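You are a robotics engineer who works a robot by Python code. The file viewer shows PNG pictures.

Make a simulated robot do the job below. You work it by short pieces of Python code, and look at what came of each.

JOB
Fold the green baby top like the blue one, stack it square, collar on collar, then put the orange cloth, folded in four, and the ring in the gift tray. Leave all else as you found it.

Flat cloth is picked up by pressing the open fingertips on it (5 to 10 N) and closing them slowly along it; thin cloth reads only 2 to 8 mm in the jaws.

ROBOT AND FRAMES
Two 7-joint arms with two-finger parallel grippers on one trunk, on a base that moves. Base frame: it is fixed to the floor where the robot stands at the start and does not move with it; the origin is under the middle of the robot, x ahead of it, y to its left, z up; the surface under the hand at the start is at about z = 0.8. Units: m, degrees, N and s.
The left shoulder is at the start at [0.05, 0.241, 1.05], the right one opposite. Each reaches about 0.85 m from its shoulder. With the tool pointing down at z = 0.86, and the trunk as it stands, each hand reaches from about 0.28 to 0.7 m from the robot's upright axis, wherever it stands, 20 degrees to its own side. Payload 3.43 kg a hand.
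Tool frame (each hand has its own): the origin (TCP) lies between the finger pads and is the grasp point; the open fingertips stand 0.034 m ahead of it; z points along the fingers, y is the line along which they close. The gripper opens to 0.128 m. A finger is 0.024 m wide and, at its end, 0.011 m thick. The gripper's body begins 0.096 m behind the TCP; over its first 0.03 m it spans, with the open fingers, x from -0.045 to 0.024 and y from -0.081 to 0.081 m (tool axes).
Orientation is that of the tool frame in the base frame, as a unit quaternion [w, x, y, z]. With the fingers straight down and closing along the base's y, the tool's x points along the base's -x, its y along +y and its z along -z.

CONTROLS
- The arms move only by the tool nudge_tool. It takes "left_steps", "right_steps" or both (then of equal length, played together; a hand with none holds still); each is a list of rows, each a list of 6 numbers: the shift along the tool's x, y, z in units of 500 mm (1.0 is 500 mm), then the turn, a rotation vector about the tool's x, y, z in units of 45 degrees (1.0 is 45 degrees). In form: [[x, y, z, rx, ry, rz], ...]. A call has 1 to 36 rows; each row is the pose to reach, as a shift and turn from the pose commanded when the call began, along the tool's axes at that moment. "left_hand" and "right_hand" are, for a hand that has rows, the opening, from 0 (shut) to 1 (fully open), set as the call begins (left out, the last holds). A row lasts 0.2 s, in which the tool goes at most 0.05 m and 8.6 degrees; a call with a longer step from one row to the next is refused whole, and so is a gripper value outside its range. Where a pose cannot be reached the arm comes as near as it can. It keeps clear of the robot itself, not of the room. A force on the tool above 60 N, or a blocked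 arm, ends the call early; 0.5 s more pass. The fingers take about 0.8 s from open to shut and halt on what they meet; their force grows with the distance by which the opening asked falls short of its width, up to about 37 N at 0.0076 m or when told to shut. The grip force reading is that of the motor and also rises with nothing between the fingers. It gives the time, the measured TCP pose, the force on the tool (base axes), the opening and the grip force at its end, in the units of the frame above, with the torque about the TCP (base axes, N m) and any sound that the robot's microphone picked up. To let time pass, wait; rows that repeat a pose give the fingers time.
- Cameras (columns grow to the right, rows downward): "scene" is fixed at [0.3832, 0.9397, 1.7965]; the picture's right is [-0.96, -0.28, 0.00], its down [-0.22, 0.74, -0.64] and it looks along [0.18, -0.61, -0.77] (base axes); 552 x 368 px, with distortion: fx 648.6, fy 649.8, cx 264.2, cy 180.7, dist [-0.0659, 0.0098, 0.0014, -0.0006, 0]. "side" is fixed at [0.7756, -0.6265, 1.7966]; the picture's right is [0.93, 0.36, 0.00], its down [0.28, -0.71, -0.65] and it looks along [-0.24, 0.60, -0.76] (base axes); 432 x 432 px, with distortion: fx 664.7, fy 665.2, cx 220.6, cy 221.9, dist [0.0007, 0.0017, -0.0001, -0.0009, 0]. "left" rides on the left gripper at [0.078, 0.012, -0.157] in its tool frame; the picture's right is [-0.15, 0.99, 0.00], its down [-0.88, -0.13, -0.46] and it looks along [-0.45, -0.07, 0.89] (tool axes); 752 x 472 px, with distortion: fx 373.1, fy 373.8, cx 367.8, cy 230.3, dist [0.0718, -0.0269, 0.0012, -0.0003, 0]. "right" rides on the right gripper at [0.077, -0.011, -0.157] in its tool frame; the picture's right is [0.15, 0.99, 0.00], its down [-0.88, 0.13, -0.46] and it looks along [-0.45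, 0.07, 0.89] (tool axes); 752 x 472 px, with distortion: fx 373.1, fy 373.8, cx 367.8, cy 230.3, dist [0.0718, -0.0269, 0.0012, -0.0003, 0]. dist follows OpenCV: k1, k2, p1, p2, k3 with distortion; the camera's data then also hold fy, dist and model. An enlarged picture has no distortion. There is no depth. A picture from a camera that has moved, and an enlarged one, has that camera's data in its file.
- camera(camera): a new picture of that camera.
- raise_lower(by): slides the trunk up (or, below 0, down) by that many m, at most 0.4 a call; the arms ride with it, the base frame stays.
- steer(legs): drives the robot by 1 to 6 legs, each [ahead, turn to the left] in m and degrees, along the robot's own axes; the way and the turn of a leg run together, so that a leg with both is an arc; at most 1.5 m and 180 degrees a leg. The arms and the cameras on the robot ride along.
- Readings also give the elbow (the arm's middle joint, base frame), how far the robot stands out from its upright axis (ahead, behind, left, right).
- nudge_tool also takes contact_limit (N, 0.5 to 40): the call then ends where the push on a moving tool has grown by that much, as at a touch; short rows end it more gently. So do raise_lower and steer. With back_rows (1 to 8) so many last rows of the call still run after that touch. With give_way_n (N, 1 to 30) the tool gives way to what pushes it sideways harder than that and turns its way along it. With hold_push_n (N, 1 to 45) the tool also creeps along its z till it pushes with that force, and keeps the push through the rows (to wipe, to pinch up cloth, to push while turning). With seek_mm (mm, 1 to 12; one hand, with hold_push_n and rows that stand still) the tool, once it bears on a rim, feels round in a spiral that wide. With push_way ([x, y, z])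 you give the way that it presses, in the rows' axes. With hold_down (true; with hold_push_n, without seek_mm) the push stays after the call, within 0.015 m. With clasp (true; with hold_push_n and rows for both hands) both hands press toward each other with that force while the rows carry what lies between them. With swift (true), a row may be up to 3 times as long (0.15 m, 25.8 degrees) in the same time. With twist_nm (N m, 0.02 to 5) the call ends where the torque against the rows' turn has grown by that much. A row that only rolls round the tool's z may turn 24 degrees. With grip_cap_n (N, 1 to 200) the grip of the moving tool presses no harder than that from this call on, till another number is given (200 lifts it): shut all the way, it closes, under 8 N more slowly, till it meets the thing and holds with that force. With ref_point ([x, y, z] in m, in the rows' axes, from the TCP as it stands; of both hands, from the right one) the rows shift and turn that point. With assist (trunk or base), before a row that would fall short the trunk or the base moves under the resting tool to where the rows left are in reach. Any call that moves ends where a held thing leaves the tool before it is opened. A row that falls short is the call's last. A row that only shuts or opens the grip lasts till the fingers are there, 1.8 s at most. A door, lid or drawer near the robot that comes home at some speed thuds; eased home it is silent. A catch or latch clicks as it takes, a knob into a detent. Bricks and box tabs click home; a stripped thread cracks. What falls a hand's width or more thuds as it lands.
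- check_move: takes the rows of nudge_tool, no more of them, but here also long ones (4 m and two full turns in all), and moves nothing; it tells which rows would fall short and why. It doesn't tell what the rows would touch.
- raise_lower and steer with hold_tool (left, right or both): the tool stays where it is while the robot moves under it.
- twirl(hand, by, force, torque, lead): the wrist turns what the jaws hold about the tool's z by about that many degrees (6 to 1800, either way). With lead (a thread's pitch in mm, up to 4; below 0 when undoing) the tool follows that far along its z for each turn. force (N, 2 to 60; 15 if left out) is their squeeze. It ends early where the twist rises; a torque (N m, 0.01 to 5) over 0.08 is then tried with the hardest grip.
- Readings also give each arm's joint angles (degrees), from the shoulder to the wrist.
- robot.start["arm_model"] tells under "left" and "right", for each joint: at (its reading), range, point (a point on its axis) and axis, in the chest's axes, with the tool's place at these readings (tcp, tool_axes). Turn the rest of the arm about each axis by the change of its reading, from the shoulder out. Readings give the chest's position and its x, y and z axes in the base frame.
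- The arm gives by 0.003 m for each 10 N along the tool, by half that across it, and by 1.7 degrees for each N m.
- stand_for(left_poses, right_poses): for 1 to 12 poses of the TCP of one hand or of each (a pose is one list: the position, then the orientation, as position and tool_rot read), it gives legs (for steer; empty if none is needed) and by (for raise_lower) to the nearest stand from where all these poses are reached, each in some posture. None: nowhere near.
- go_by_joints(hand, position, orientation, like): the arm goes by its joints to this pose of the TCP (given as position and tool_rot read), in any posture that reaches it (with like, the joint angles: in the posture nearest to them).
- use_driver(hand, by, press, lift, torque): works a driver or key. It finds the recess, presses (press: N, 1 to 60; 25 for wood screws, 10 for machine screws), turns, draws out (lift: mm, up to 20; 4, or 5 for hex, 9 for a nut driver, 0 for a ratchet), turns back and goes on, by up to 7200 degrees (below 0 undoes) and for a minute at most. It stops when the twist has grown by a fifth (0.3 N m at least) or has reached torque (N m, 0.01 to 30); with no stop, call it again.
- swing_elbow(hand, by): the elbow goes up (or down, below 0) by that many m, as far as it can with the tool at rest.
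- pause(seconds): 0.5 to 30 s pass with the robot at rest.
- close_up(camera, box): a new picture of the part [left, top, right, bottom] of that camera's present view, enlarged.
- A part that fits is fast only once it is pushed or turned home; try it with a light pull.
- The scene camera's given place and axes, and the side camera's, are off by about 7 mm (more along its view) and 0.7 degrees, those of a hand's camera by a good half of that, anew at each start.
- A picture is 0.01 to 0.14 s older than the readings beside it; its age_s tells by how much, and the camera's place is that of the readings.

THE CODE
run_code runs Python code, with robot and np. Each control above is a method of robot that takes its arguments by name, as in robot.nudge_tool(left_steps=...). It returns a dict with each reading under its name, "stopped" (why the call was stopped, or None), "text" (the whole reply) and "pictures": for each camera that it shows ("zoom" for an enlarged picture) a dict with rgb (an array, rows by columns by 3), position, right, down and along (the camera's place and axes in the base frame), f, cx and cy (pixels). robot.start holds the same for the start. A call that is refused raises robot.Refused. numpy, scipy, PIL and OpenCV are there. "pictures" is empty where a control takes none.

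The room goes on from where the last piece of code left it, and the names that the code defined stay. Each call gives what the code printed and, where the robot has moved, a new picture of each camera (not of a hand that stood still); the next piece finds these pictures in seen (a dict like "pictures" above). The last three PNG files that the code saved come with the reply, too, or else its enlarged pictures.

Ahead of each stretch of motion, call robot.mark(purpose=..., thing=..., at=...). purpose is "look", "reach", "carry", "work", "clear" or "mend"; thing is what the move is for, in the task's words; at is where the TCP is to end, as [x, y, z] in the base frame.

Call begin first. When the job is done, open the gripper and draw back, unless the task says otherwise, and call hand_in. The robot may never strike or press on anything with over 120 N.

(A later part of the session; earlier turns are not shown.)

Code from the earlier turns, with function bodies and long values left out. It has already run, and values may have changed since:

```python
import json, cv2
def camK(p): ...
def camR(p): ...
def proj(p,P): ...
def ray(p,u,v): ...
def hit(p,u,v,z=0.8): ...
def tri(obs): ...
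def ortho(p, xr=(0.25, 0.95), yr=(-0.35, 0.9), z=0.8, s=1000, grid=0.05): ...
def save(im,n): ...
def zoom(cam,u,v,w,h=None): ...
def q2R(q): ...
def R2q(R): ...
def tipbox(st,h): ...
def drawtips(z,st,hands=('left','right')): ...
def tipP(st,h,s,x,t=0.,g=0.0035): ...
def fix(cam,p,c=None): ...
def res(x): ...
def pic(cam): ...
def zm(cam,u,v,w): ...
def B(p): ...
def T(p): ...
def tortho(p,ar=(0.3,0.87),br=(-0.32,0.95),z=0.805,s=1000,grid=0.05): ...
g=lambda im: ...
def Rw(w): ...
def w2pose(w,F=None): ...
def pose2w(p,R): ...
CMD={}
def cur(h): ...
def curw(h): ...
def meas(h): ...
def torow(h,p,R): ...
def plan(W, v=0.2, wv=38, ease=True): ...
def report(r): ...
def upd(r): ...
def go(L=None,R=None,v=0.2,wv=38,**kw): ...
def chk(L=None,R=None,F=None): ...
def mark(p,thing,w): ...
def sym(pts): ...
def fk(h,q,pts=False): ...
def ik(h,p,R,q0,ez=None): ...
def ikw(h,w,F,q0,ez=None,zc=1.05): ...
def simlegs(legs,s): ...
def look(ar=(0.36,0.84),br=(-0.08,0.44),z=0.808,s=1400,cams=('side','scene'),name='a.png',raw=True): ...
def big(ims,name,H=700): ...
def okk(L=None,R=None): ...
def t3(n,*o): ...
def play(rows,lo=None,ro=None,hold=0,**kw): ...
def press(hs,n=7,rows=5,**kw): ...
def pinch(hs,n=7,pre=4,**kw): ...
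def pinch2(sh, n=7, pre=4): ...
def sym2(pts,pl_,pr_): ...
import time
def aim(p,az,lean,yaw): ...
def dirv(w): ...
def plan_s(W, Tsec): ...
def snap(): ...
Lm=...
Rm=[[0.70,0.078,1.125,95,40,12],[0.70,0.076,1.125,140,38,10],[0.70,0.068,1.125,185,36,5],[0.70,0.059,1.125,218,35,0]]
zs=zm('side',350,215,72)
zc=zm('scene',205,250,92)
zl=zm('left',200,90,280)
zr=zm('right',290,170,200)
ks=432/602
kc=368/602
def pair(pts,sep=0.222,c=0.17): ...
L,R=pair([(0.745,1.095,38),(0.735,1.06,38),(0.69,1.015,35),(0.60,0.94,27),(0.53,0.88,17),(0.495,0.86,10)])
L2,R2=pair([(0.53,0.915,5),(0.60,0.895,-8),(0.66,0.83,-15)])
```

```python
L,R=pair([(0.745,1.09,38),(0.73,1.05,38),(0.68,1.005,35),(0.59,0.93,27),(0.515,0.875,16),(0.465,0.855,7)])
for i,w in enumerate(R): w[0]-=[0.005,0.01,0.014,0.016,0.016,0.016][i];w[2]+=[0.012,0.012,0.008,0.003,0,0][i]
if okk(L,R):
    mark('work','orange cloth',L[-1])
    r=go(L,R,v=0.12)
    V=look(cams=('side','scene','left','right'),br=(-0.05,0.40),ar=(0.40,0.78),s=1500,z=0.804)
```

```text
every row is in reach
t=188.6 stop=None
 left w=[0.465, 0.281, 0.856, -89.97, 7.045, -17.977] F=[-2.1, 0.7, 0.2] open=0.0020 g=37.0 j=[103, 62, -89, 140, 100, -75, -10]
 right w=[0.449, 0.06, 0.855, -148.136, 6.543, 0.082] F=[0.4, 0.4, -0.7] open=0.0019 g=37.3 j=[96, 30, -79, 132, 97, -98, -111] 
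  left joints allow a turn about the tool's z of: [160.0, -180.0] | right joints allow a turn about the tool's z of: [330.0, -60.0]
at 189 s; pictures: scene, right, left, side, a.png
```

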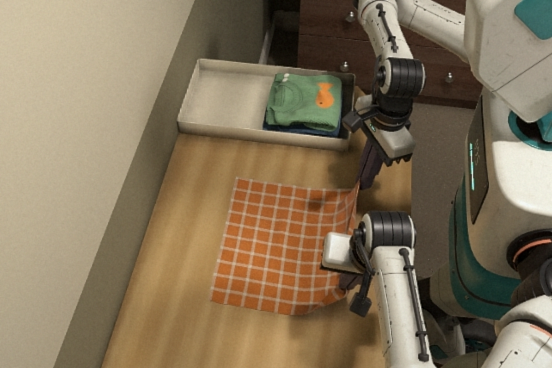

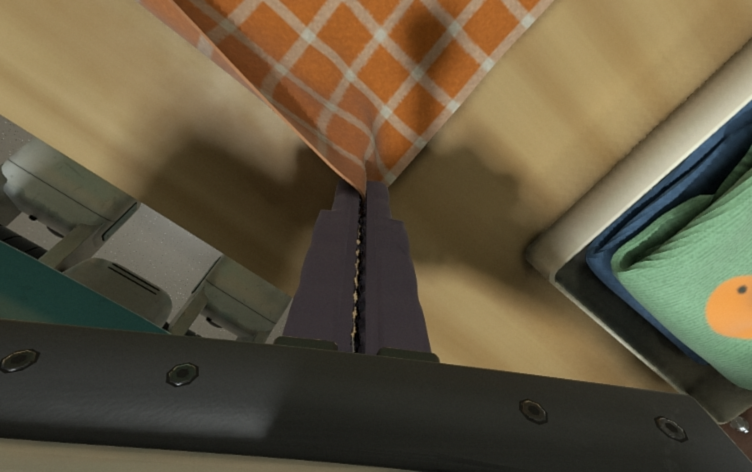

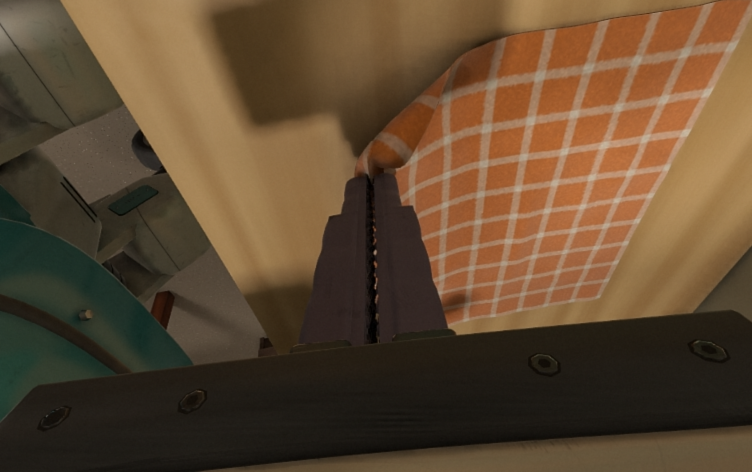

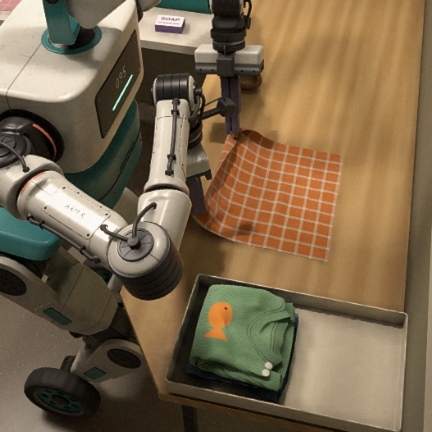

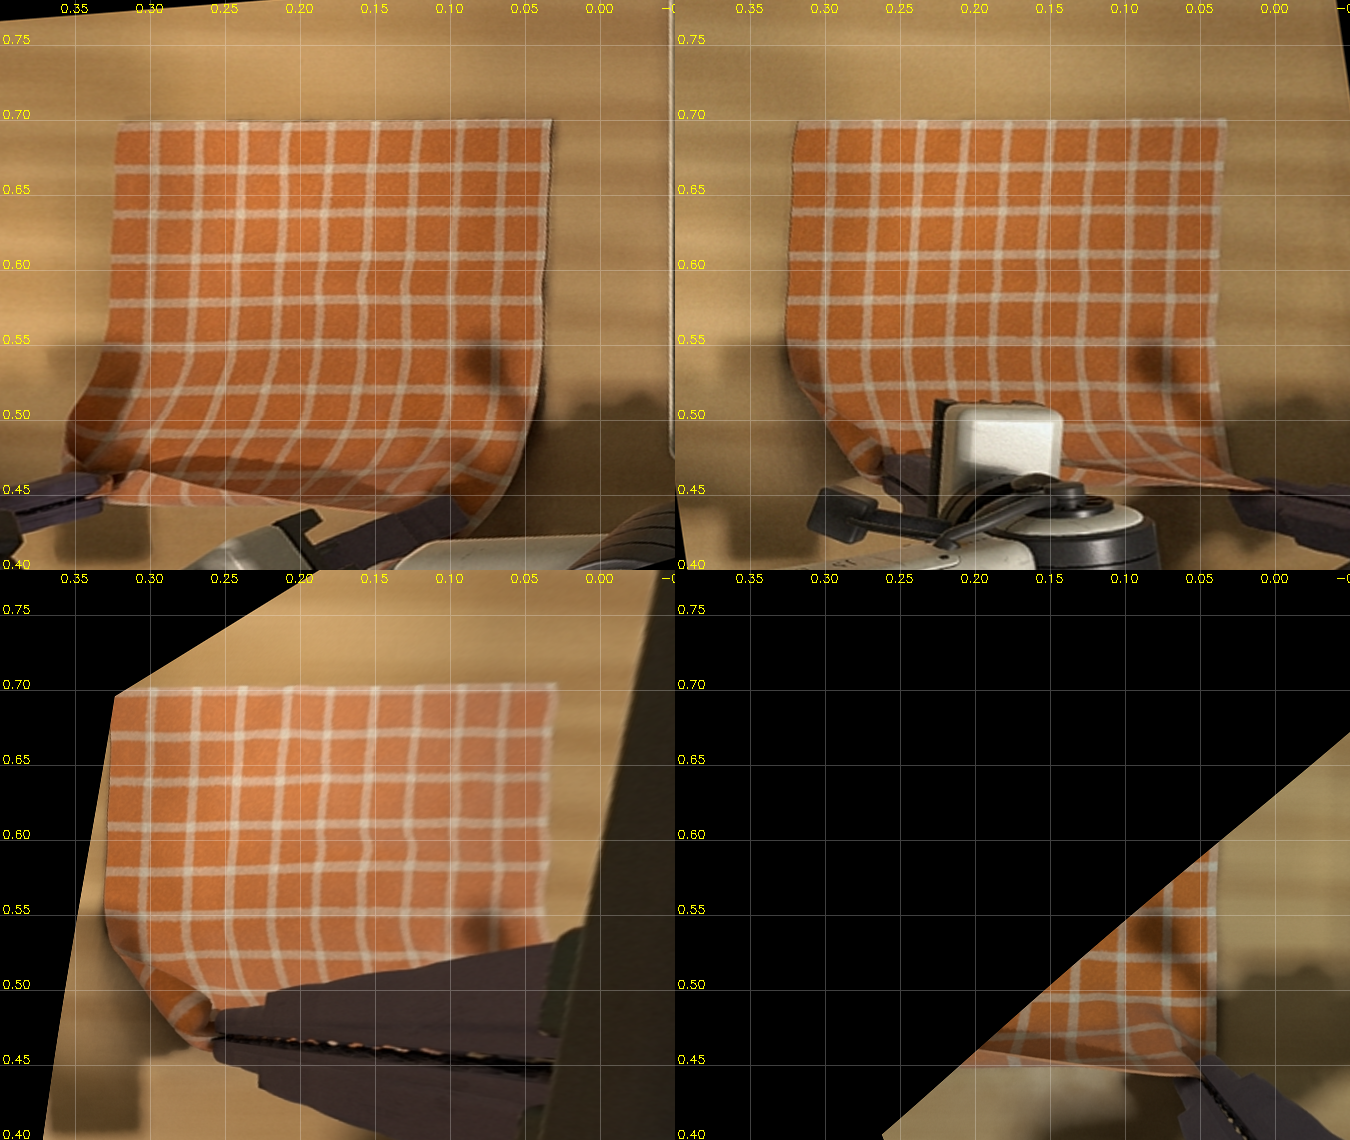

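```python
L=[[0.50,0.283,0.90,-72,4,-16],[0.565,0.285,0.918,-48,-2,-14],[0.635,0.286,0.885,-22,-8,-12],[0.676,0.286,0.835,-6,-10,-10],[0.683,0.286,0.814,-2,-10,-10]]
R=[[0.49,0.058,0.90,212,2,0],[0.56,0.055,0.92,211,-5,0],[0.632,0.053,0.887,209,-11,0],[0.673,0.052,0.835,207,-14,2],[0.680,0.052,0.815,206,-15,2]]
if okk(L,R):
    mark('work','orange cloth',L[-1])
    r=go(L,R,v=0.1)
    V=look(cams=('side','scene','left','right'),br=(-0.02,0.38),ar=(0.48,0.78),s=1800,z=0.806)
```

```text
every row is in reach
t=192.6 stop=None
 left w=[0.683, 0.285, 0.814, -1.962, -10.214, -9.817] F=[-0.4, 1.5, -1.3] open=0.0020 g=37.4 j=[99, 26, -102, 64, 115, -88, 36]
 right w=[0.68, 0.052, 0.814, -153.927, -15.325, 2.011] F=[-0.1, 1.4, 1.1] open=0.0019 g=36.9 j=[92, 7, -90, 44, 102, -103, -169] 
  left joints allow a turn about the tool's z of: [210.0, -140.0] | right joints allow a turn about the tool's z of: [350.0, 0.0]
at 193 s; pictures: scene, right, left, side, a.png
```

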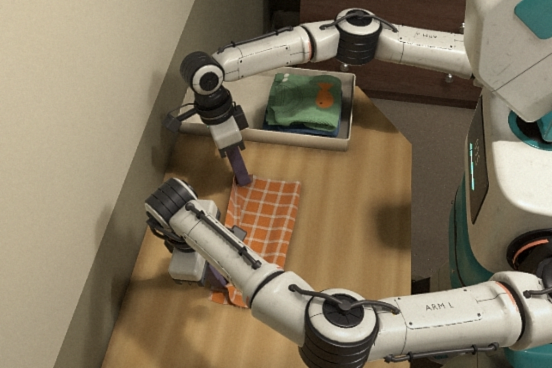

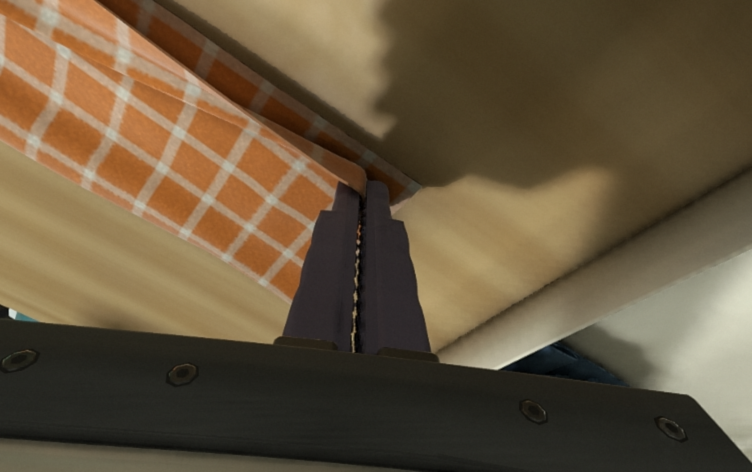

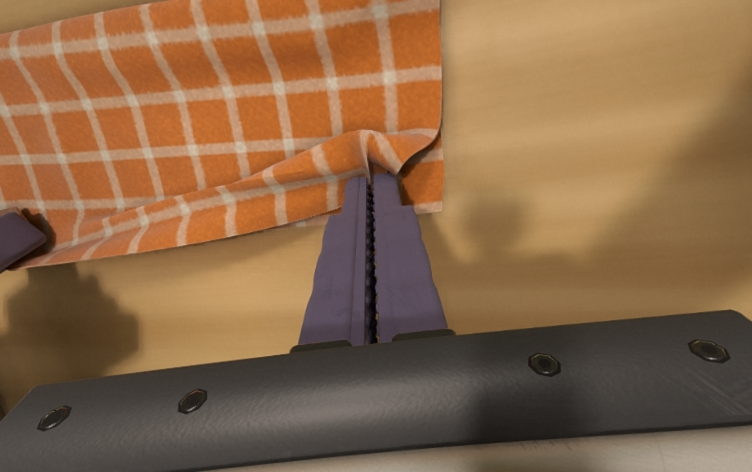

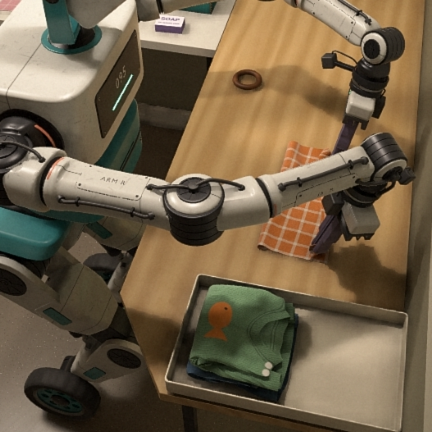

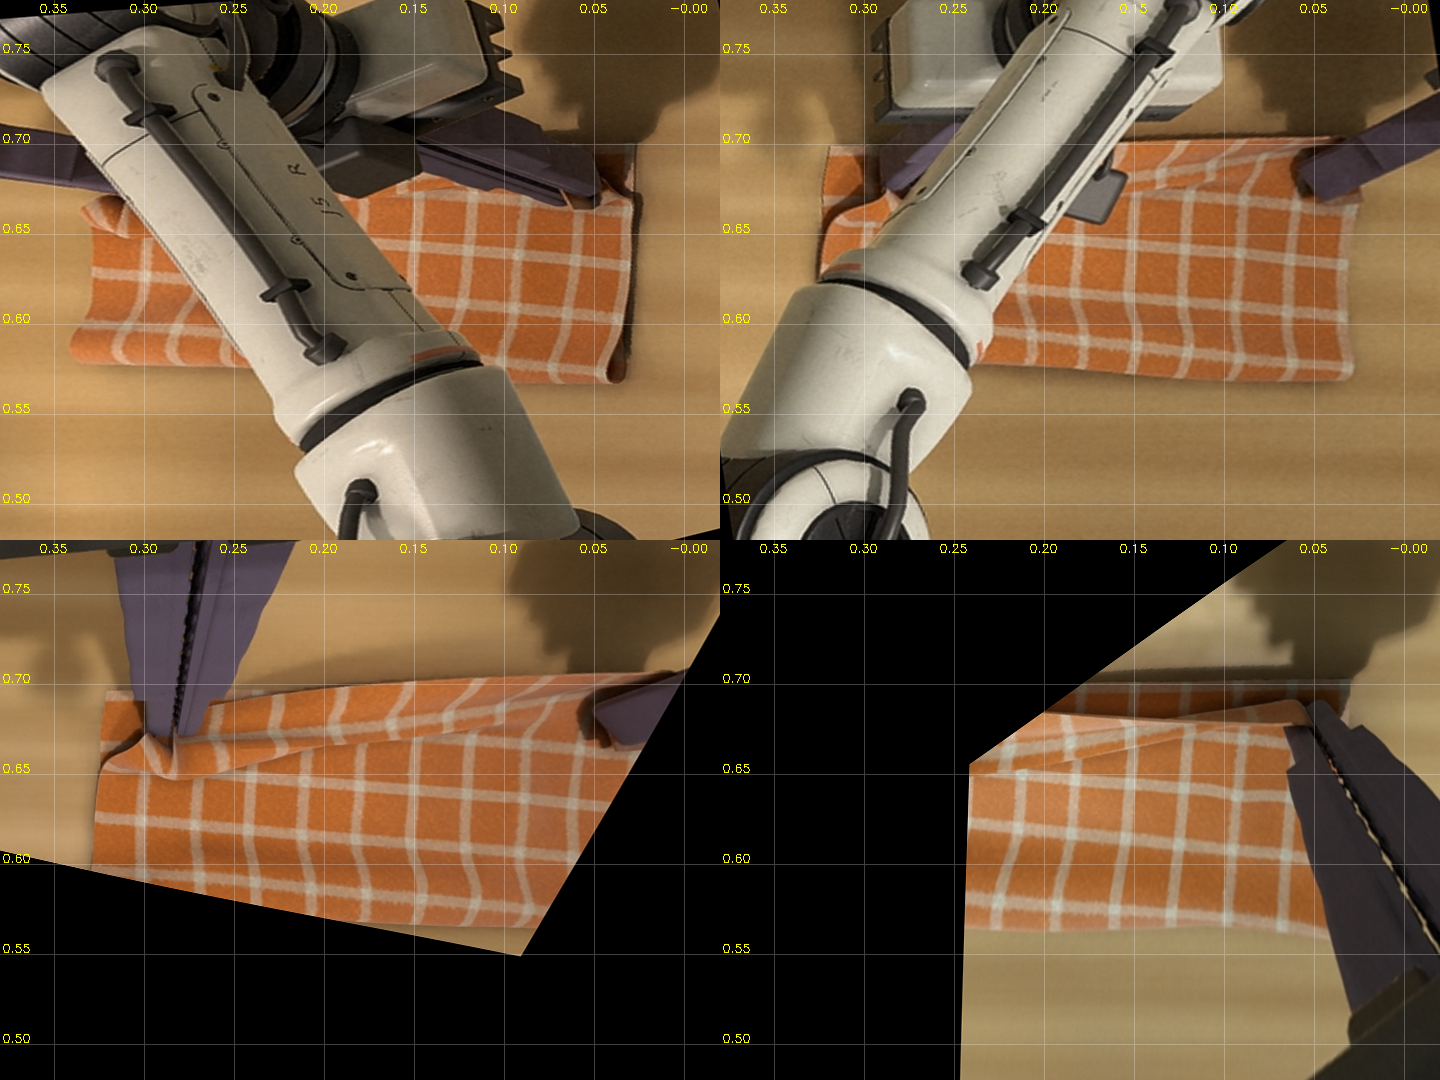

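```python
L=[[0.645,0.286,0.875,-4,-8,-10],[0.57,0.287,0.925,-10,-2,-10],[0.505,0.288,0.895,-14,4,-10],[0.485,0.288,0.862,-14,5,-10]]
R=[[0.642,0.053,0.872,207,-11,2],[0.568,0.054,0.92,209,-5,0],[0.503,0.056,0.892,211,1,0],[0.483,0.056,0.86,212,2,0]]
L2=[[0.53,0.288,0.846,-12,0,-10],[0.60,0.287,0.836,-7,-6,-10],[0.66,0.286,0.826,-3,-10,-10],[0.681,0.286,0.813,-2,-10,-10]]
R2=[[0.526,0.055,0.846,210,-4,0],[0.596,0.053,0.836,208,-10,0],[0.655,0.052,0.826,206,-14,2],[0.676,0.052,0.814,205,-15,2]]
if okk(L+L2,R+R2):
    mark('mend','orange cloth',L2[-1])
    r=go(L,R,v=0.12)
    r=go(L2,R2,v=0.1)
    V=look(cams=('side','scene','left','right'),br=(-0.02,0.38),ar=(0.48,0.78),s=1800,z=0.806)
```

```text
every row is in reach
t=195.8 stop=None
 left w=[0.484, 0.289, 0.861, -13.959, 4.812, -10.065] F=[-1.5, 1.4, 0.2] open=0.0020 g=36.9 j=[113, 54, -98, 133, 104, -78, 66]
 right w=[0.483, 0.056, 0.86, -148.067, 2.043, 0.312] F=[0.3, 0.9, 1.4] open=0.0019 g=36.4 j=[102, 32, -86, 122, 102, -93, -123] 
  left joints allow a turn about the tool's z of: [240.0, -110.0] | right joints allow a turn about the tool's z of: [340.0, -50.0]
t=198.6 stop=None
 left w=[0.682, 0.286, 0.815, -2.423, -9.736, -10.403] F=[0.2, 1.5, -0.9] open=0.0020 g=37.2 j=[99, 27, -102, 66, 115, -87, 36]
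 right w=[0.676, 0.052, 0.814, -154.802, -14.443, 1.792] F=[-0.6, 1.5, 0.9] open=0.0019 g=37.0 j=[93, 9, -90, 48, 102, -102, -166] 
  left joints allow a turn about the tool's z of: [210.0, -140.0] | right joints allow a turn about the tool's z of: [340.0, 0.0]
at 199 s; pictures: scene, right, side, a.png
```

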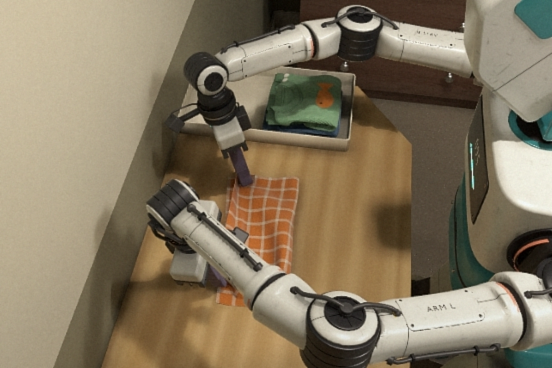

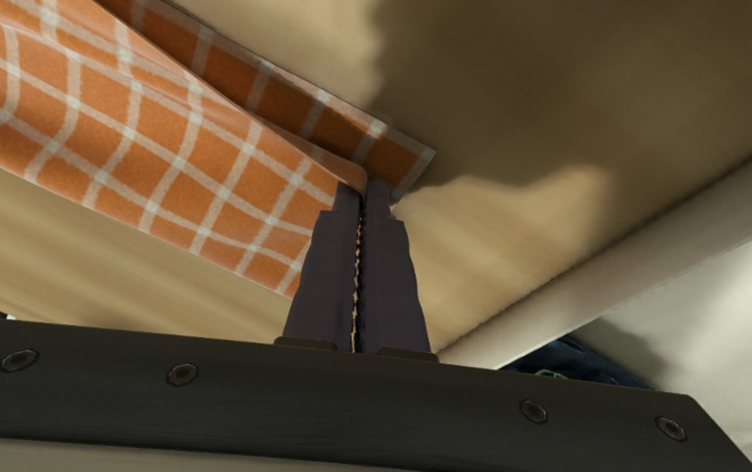

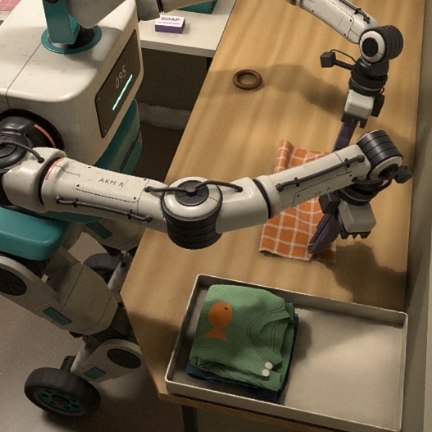

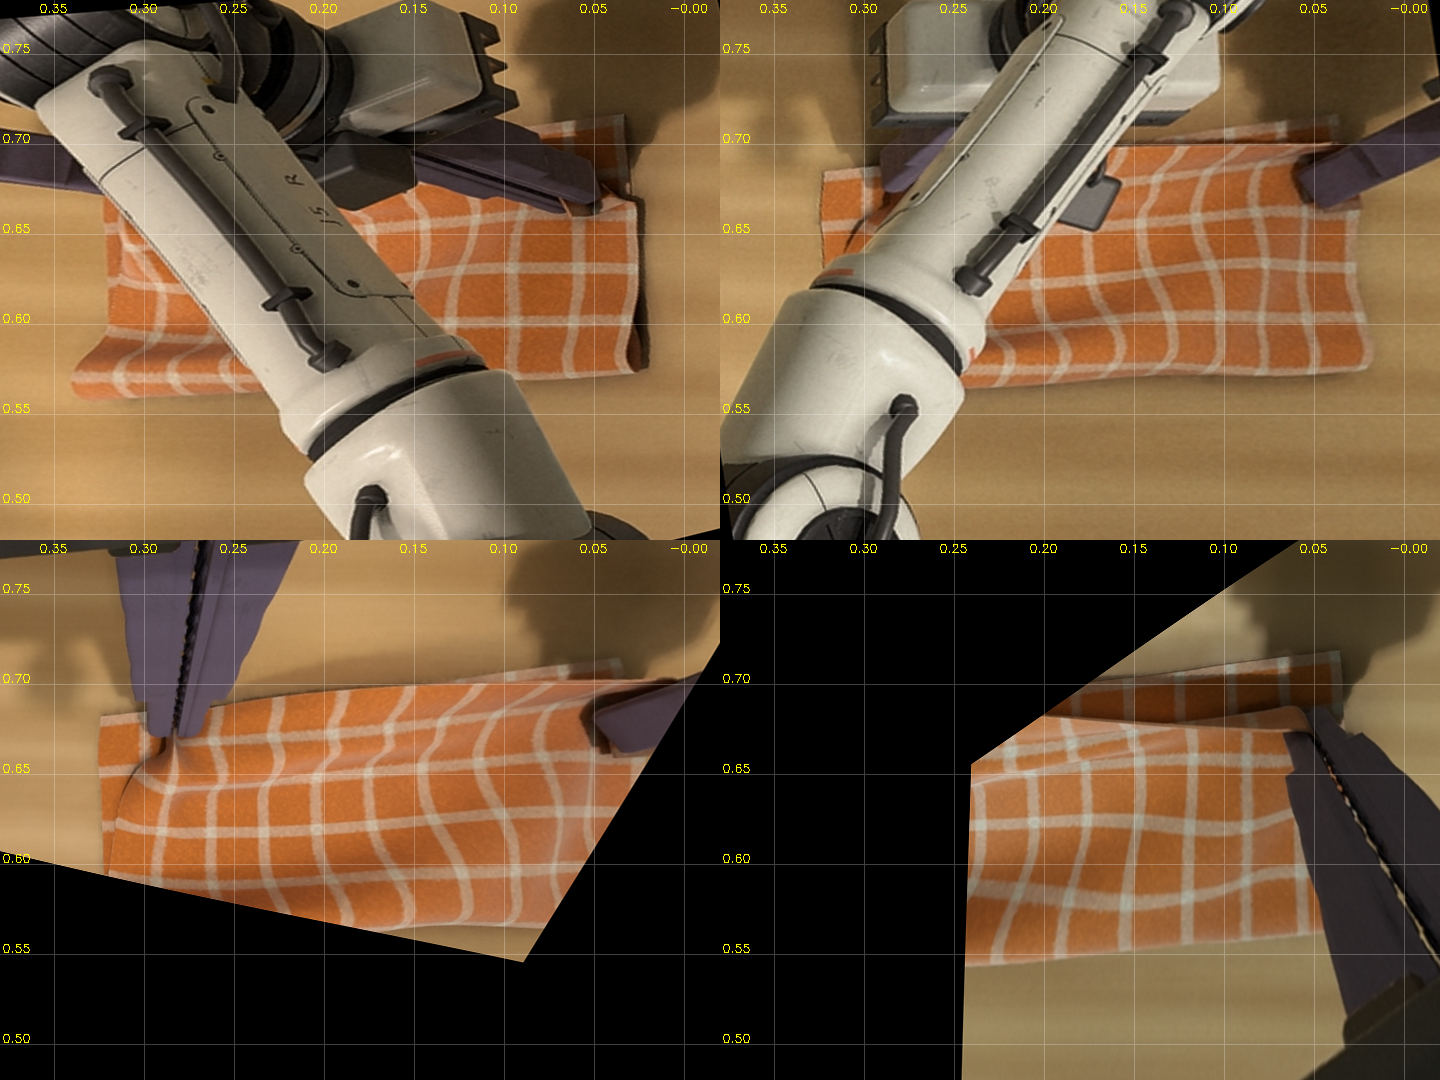

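```python
L=[[0.686,0.296,0.815,-2,-9,-10],[0.692,0.312,0.819,-2,-7,-10],[0.68,0.33,0.85,-2,-3,-8],[0.60,0.34,0.91,0,5,-4],[0.53,0.32,0.92,3,10,0]]
R=[[0.686,0.044,0.814,203,-12,2],[0.703,0.030,0.818,200,-8,2],[0.71,0.015,0.85,196,-4,2],[0.70,0.0,0.905,190,0,2],[0.69,0.0,0.92,186,0,2]]
if okk(L,R):
    mark('clear','orange cloth',L[-1])
    r1=plan({'left':L[:2],'right':R[:2]},v=0.05)
    r=play({h:[curw(h)]*3+l for h,l in r1.items()},lo=0.026,ro=0.022)
    r=go(L[2:],R[2:],v=0.16,lo=0.03,ro=0.03)
    V=look(cams=('side','scene','left','right'),br=(-0.02,0.38),ar=(0.48,0.78),s=1800,z=0.806)
```

```text
every row is in reach
t=201.1 stop=None
 left w=[0.691, 0.312, 0.819, -1.744, -7.185, -9.745] F=[0.9, 0.7, -0.6] open=0.0262 g=0.0 j=[100, 30, -102, 67, 113, -87, 35]
 right w=[0.703, 0.03, 0.819, -159.988, -8.726, 1.865] F=[1.2, -1.5, 0.6] open=0.0219 g=0.1 j=[95, 12, -92, 50, 101, -98, -163] 
  left joints allow a turn about the tool's z of: [210.0, -140.0] | right joints allow a turn about the tool's z of: [340.0, -10.0]
t=203.5 stop=None
 left w=[0.529, 0.32, 0.919, 2.981, 10.22, -0.121] F=[1.1, 0.6, 0.2] open=0.0301 g=0.0 j=[124, 48, -100, 124, 107, -88, 78]
 right w=[0.689, 0.0, 0.919, -174.178, 0.043, 2.063] F=[0.0, 0.7, 0.7] open=0.0299 g=0.0 j=[104, 24, -88, 68, 101, -100, -141] 
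  left joints allow a turn about the tool's z of: [250.0, -110.0] | right joints allow a turn about the tool's z of: [320.0, -30.0]
at 204 s; pictures: scene, right, left, side, a.png
```

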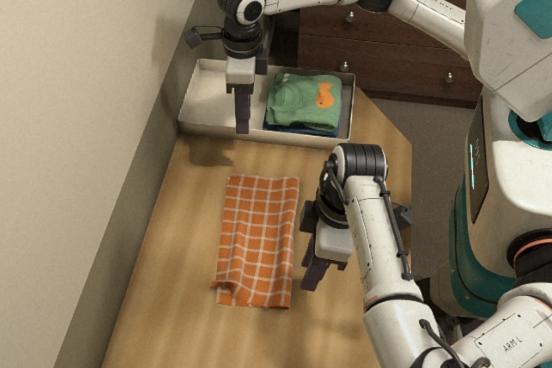

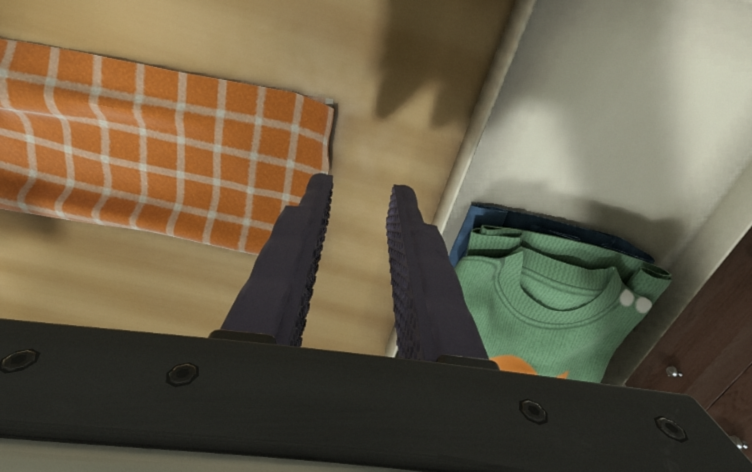

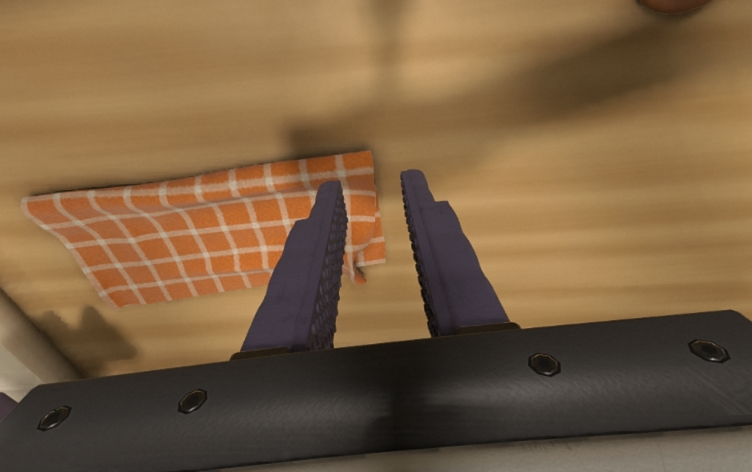

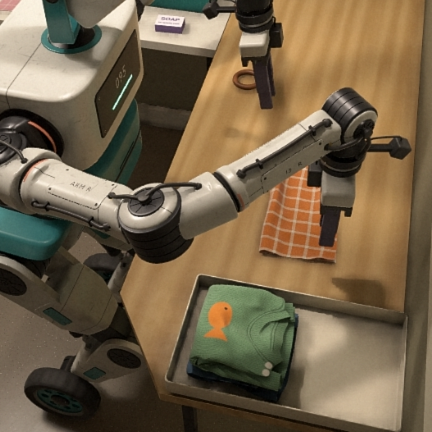

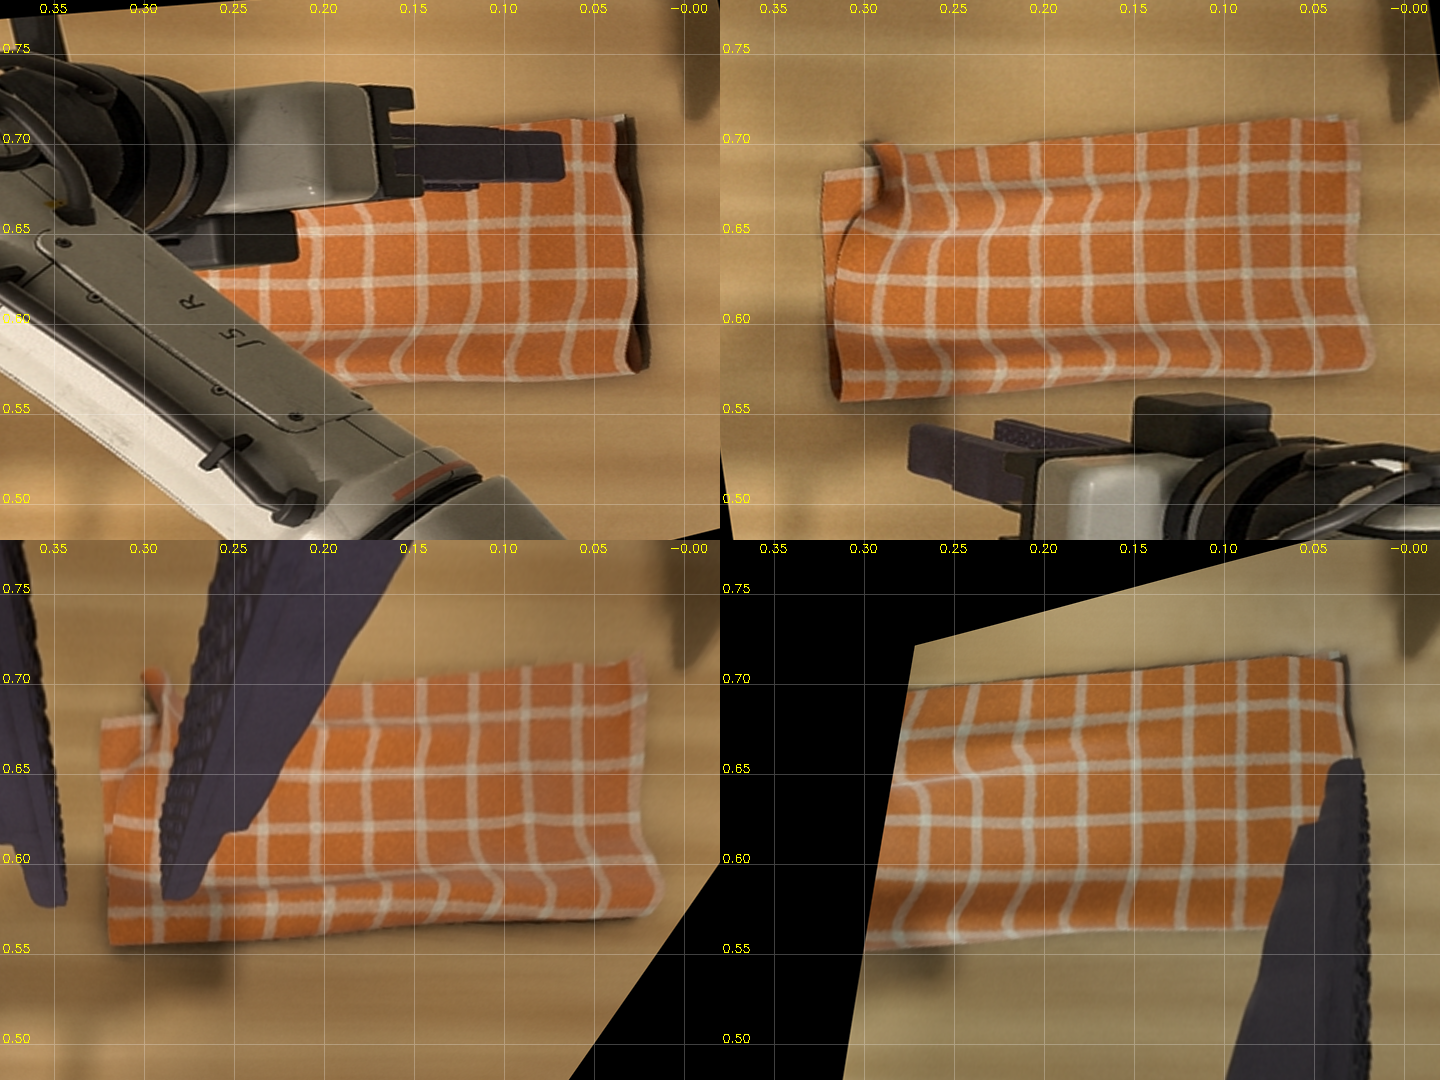

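```python
zc=zm('scene',228,290,92);zl=zm('left',355,250,130)
save(np.hstack([cv2.resize(zc['rgb'],(708,472)),zl['rgb']]),'a.png')
```

```text
at 204 s; pictures: a.png
```

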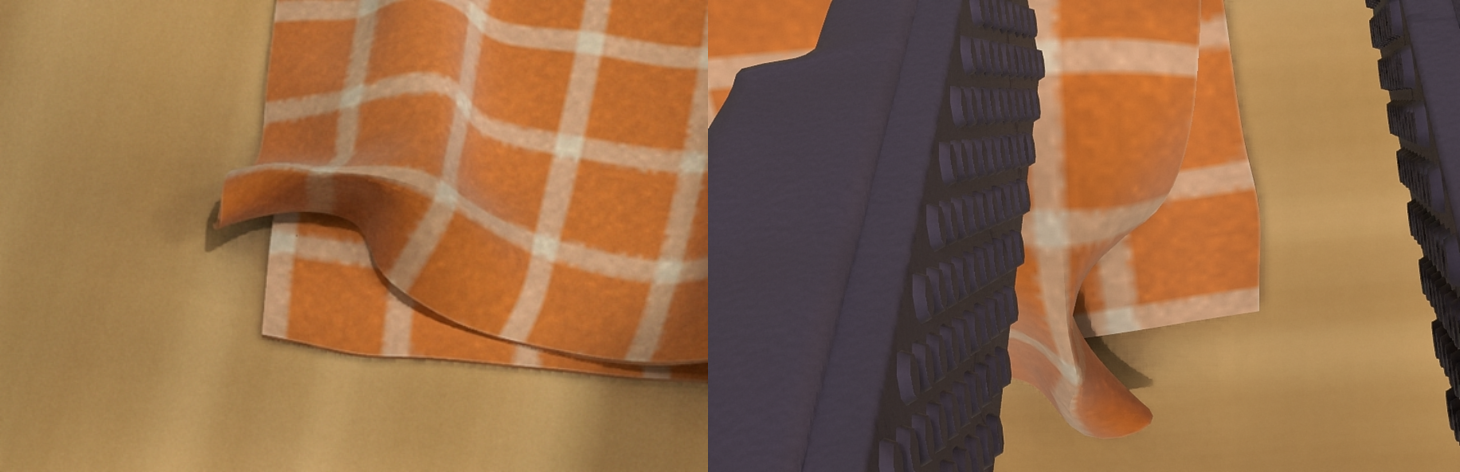

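```python
Lp=[[0.555,0.22,0.885,0,14,0],[0.584,0.177,0.835,0,16,0],[0.584,0.177,0.809,0,16,0]]
Rp=[[0.688,0.13,0.885,182,-2,0],[0.686,0.177,0.835,180,-4,0],[0.686,0.177,0.806,180,-4,0]]
Lu=[[0.584,0.177,0.90,0,18,0],[0.584,0.177,0.98,0,24,0]];Ru=[[0.686,0.177,0.90,180,-2,0],[0.686,0.177,0.98,180,4,0]]
okk(Lp+Lu,Rp+Ru)
def trayp(pts,ll,lr,d=0.051,c=-0.176): return [[a,c+d,z,-90,pa,-ll] for a,z,pa in pts],[[a,c-d,z,90,pa,lr] for a,z,pa in pts]
mid=([[0.66,0.06,0.99,-50,28,-18]],[[0.725,-0.02,0.99,130,15,0]])
for hd,ll,lr in [(-1.2,34,-8),(-1.2,40,-15),(-10,28,-4),(-15,24,0),(-20,20,0)]:
    Lt_,Rt_=trayp([(0.82,0.98,38),(0.81,0.94,36),(0.75,0.88,26),(0.69,0.815,15)],ll,lr)
    print(hd,ll,lr,end=' ');chk(Lp[:1]+mid[0]+Lt_,Rp[:1]+mid[1]+Rt_,(0.1418,0.1522,hd))
```

```text
every row is in reach
-1.2 34 -8 left hand would fall short: row 3, 4, 5 (row 3: the arm would meet the robot's body; short by 0.03 m and 5.0 degrees; the last pose is in reach with the trunk moved by 0.05 m; with assist the robot looks for a place from which the rows are in reach)
-1.2 40 -15 left hand would fall short: row 3 (row 3: the arm would meet the robot's body; short by 0.007 m and 1.0 degrees; another posture of the arm reaches the last pose; with assist the robot looks for a place from which the rows are in reach)
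-10 28 -4 every row is in reach
-15 24 0 right hand would fall short: row 1, 2 (row 1: the arm would meet the robot's body; short by 0.041 m and 2.0 degrees; another posture of the arm reaches the last pose; with assist the robot looks for a place from which the rows are in reach)
-20 20 0 right hand would fall short: row 1, 2 (row 1: the arm would meet the robot's body; short by 0.079 m and 4.0 degrees; another posture of the arm reaches the last pose; with assist the robot looks for a place from which the rows are in reach)
at 204 s; pictures: scene, side
```

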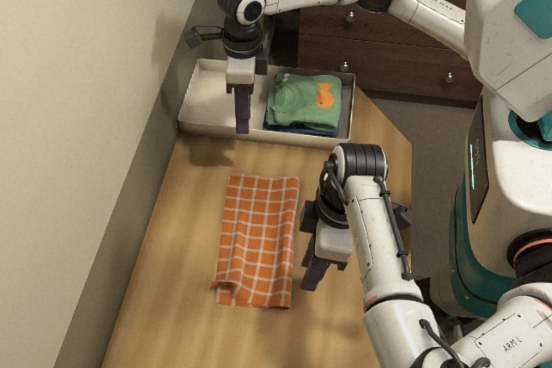

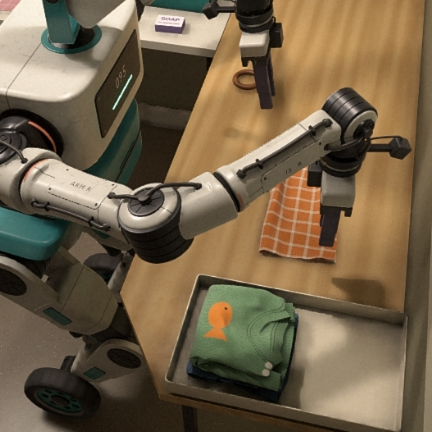

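```python
mark('reach','orange cloth',Lp[-1])
r=go(Lp,Rp,v=0.15,lo=0.03,ro=0.03)
r=pinch2({'left':(0,0),'right':(0,0)})
save(np.hstack([zm('left',375,190,400)['rgb'],zm('right',360,190,400)['rgb']]),'a.png')
if min(r['left_opening'],r['right_opening'])>0.0015:
    mark('work','orange cloth',Lu[-1])
    r=go(Lu,Ru,v=0.1)
    time.sleep(1)
    big([zm('side',310,170,170)['rgb'],zm('scene',250,220,260)['rgb']],'b.png',600)
```

```text
t=206.0 stop=None
 left w=[0.585, 0.177, 0.809, 0.136, 16.039, 0.367] F=[-0.5, 1.3, 1.5] open=0.0301 g=0.1 j=[111, 18, -108, 110, 89, -73, 93]
 right w=[0.687, 0.176, 0.805, 179.947, -3.789, 0.044] F=[-1.1, 0.9, 1.0] open=0.0299 g=0.1 j=[95, -8, -94, 43, 100, -92, -131] 
  left joints allow a turn about the tool's z of: [260.0, -80.0] | right joints allow a turn about the tool's z of: [300.0, -40.0]
t=207.0 stop=None
 left w=[0.586, 0.177, 0.805, 0.144, 16.161, 0.246] F=[0.8, 2.0, 4.5] open=0.0301 g=0.0 j=[110, 18, -109, 110, 88, -73, 93]
 right w=[0.687, 0.177, 0.803, 179.947, -3.56, 0.027] F=[0.4, 0.9, 6.9] open=0.0299 g=0.0 j=[94, -8, -94, 43, 99, -92, -131] 
  left_mean force: [-0.16, 1.49, 1.89] | right_mean force: [-0.15, 0.78, 4.48] | left joints allow a turn about the tool's z of: [260.0, -80.0] | right joints allow a turn about the tool's z of: [300.0, -40.0]
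t=209.4 stop=None
 left w=[0.587, 0.177, 0.805, 0.26, 16.257, 0.025] F=[-0.9, -0.7, 7.1] open=0.0000 g=28.4 j=[110, 18, -109, 110, 88, -73, 93]
 right w=[0.687, 0.176, 0.804, 179.947, -3.454, -0.096] F=[0.2, 0.7, 6.5] open=0.0022 g=37.3 j=[94, -7, -94, 43, 99, -92, -131] 
  left_mean force: [-0.87, -0.39, 7.14] | right_mean force: [-0.05, 0.34, 6.9] | left joints allow a turn about the tool's z of: [260.0, -80.0] | right joints allow a turn about the tool's z of: [300.0, -40.0]
at 209 s; pictures: scene, right, left, side, a.png
```

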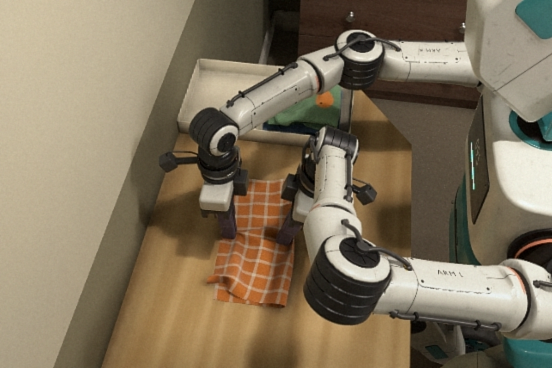

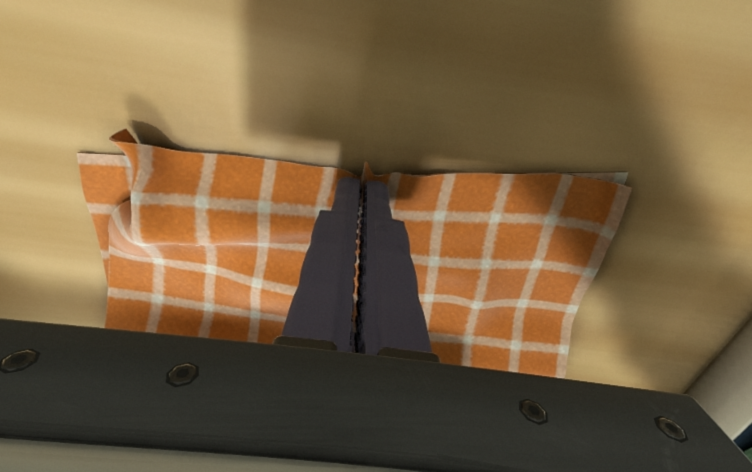

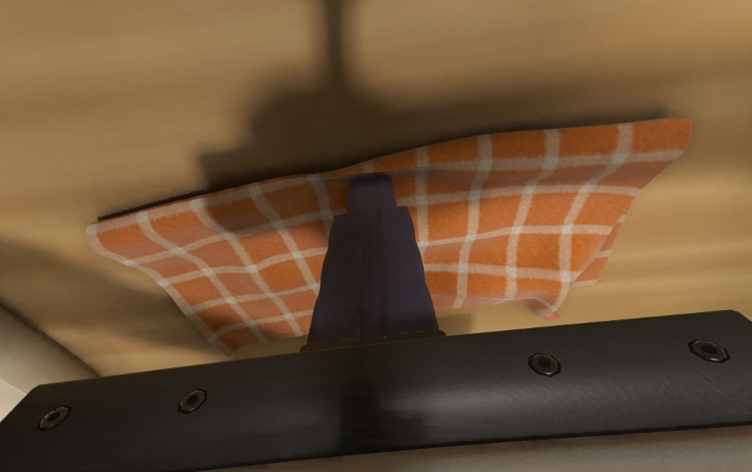

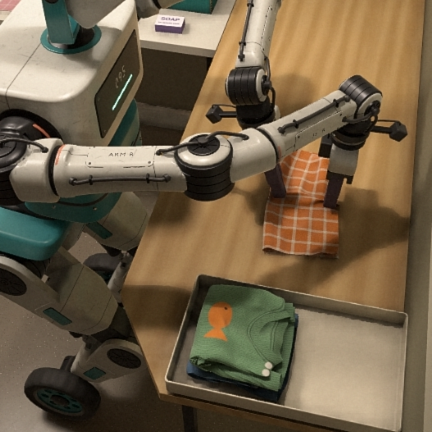

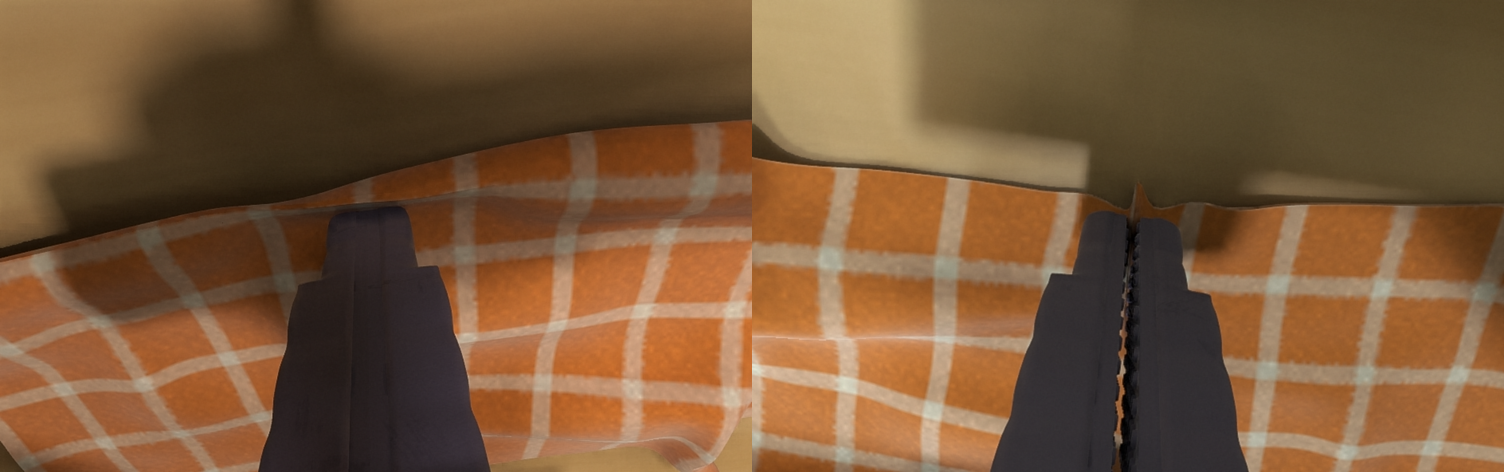

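```python
V=look(cams=('side','scene','left','right'),br=(-0.02,0.38),ar=(0.48,0.78),s=1800,z=0.805)
save(np.hstack([zm('right',360,180,130)['rgb'],cv2.resize(zm('scene',245,240,110)['rgb'],(708,472))]),'b.png')
```

```text
at 209 s; pictures: a.png, b.png
```

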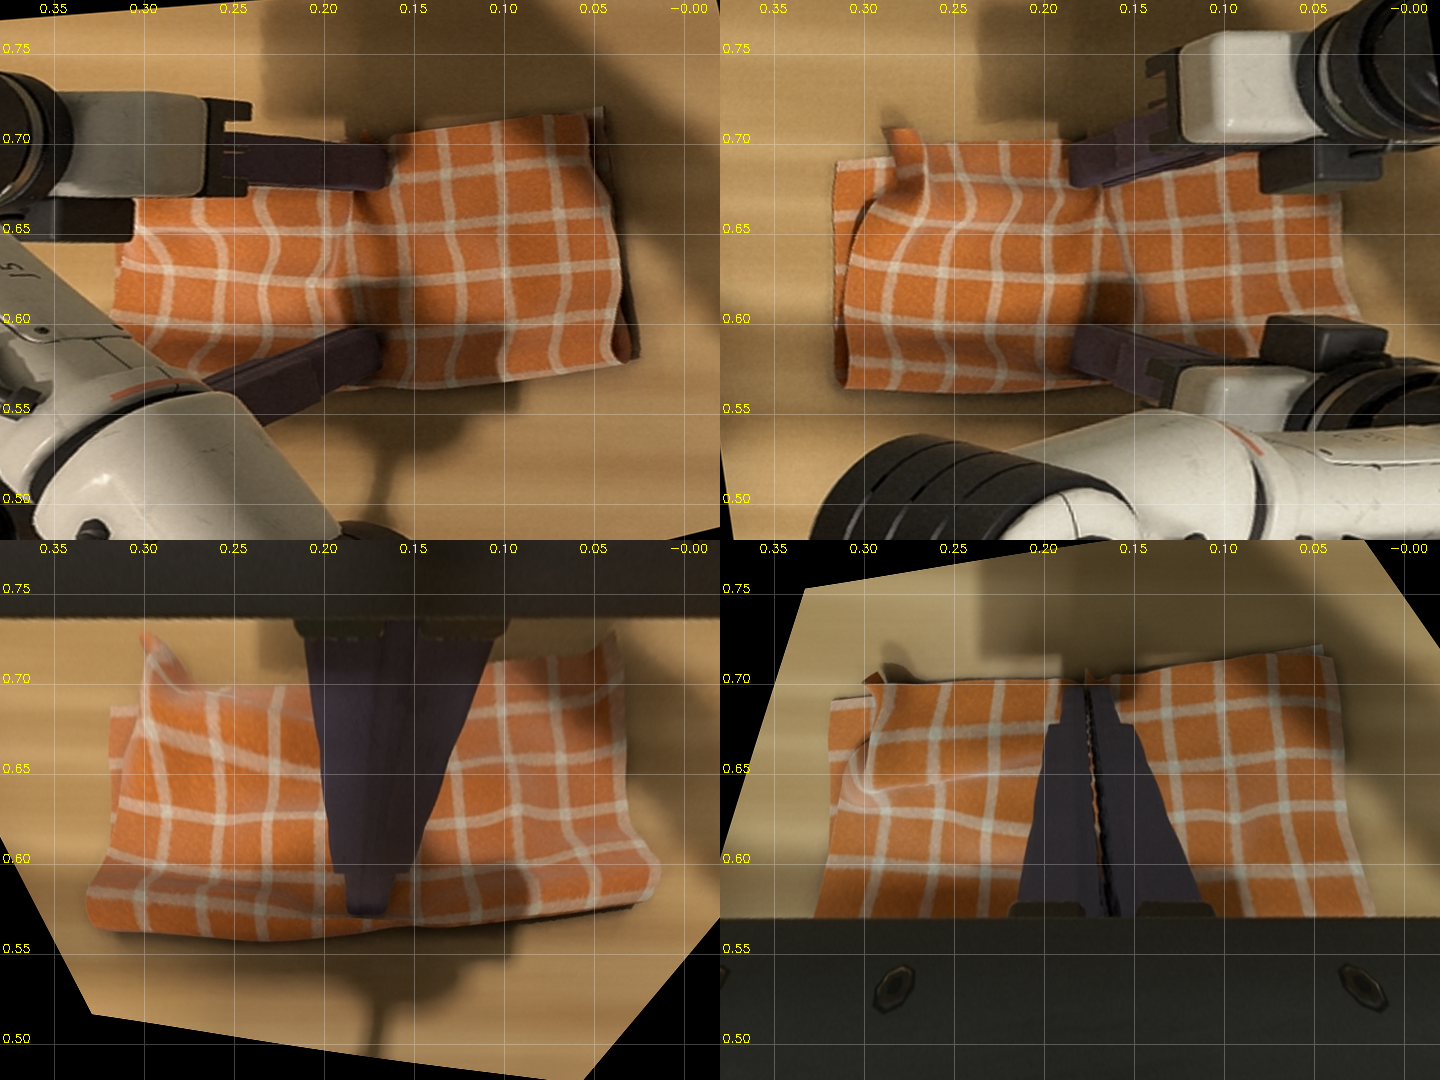

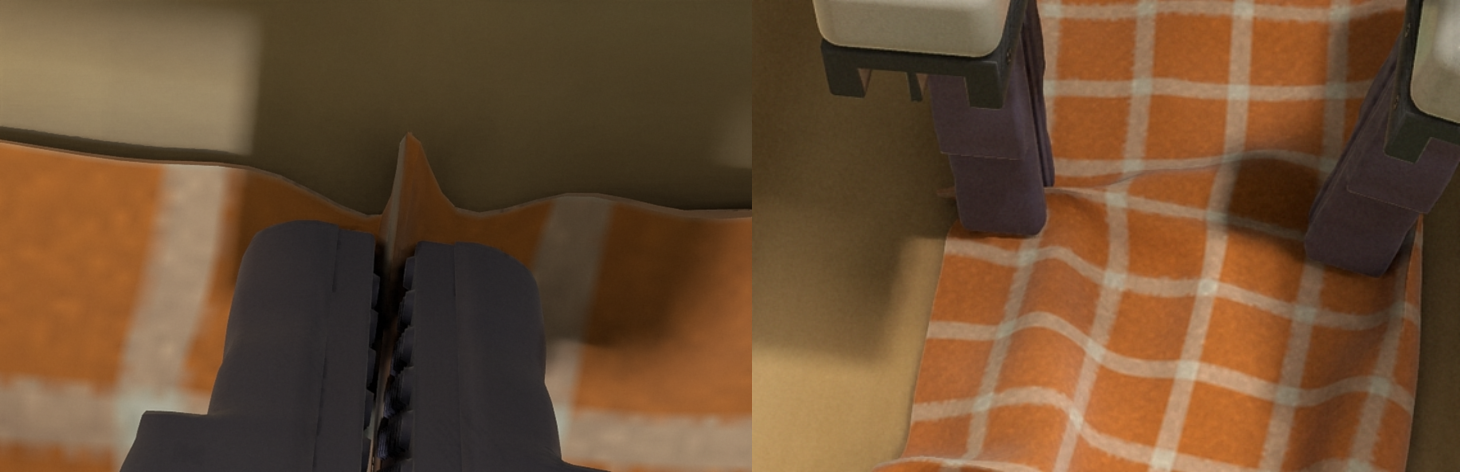

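```python
for pa in (5,7,9,11):
    print(pa,end=' ');okk([[0.588,0.177,0.825,0,pa+3,0],[0.590,0.177,0.803,0,pa,0]])
```

```text
5 every row is in reach
7 every row is in reach
9 every row is in reach
11 every row is in reach
at 209 s; pictures: scene, side
```

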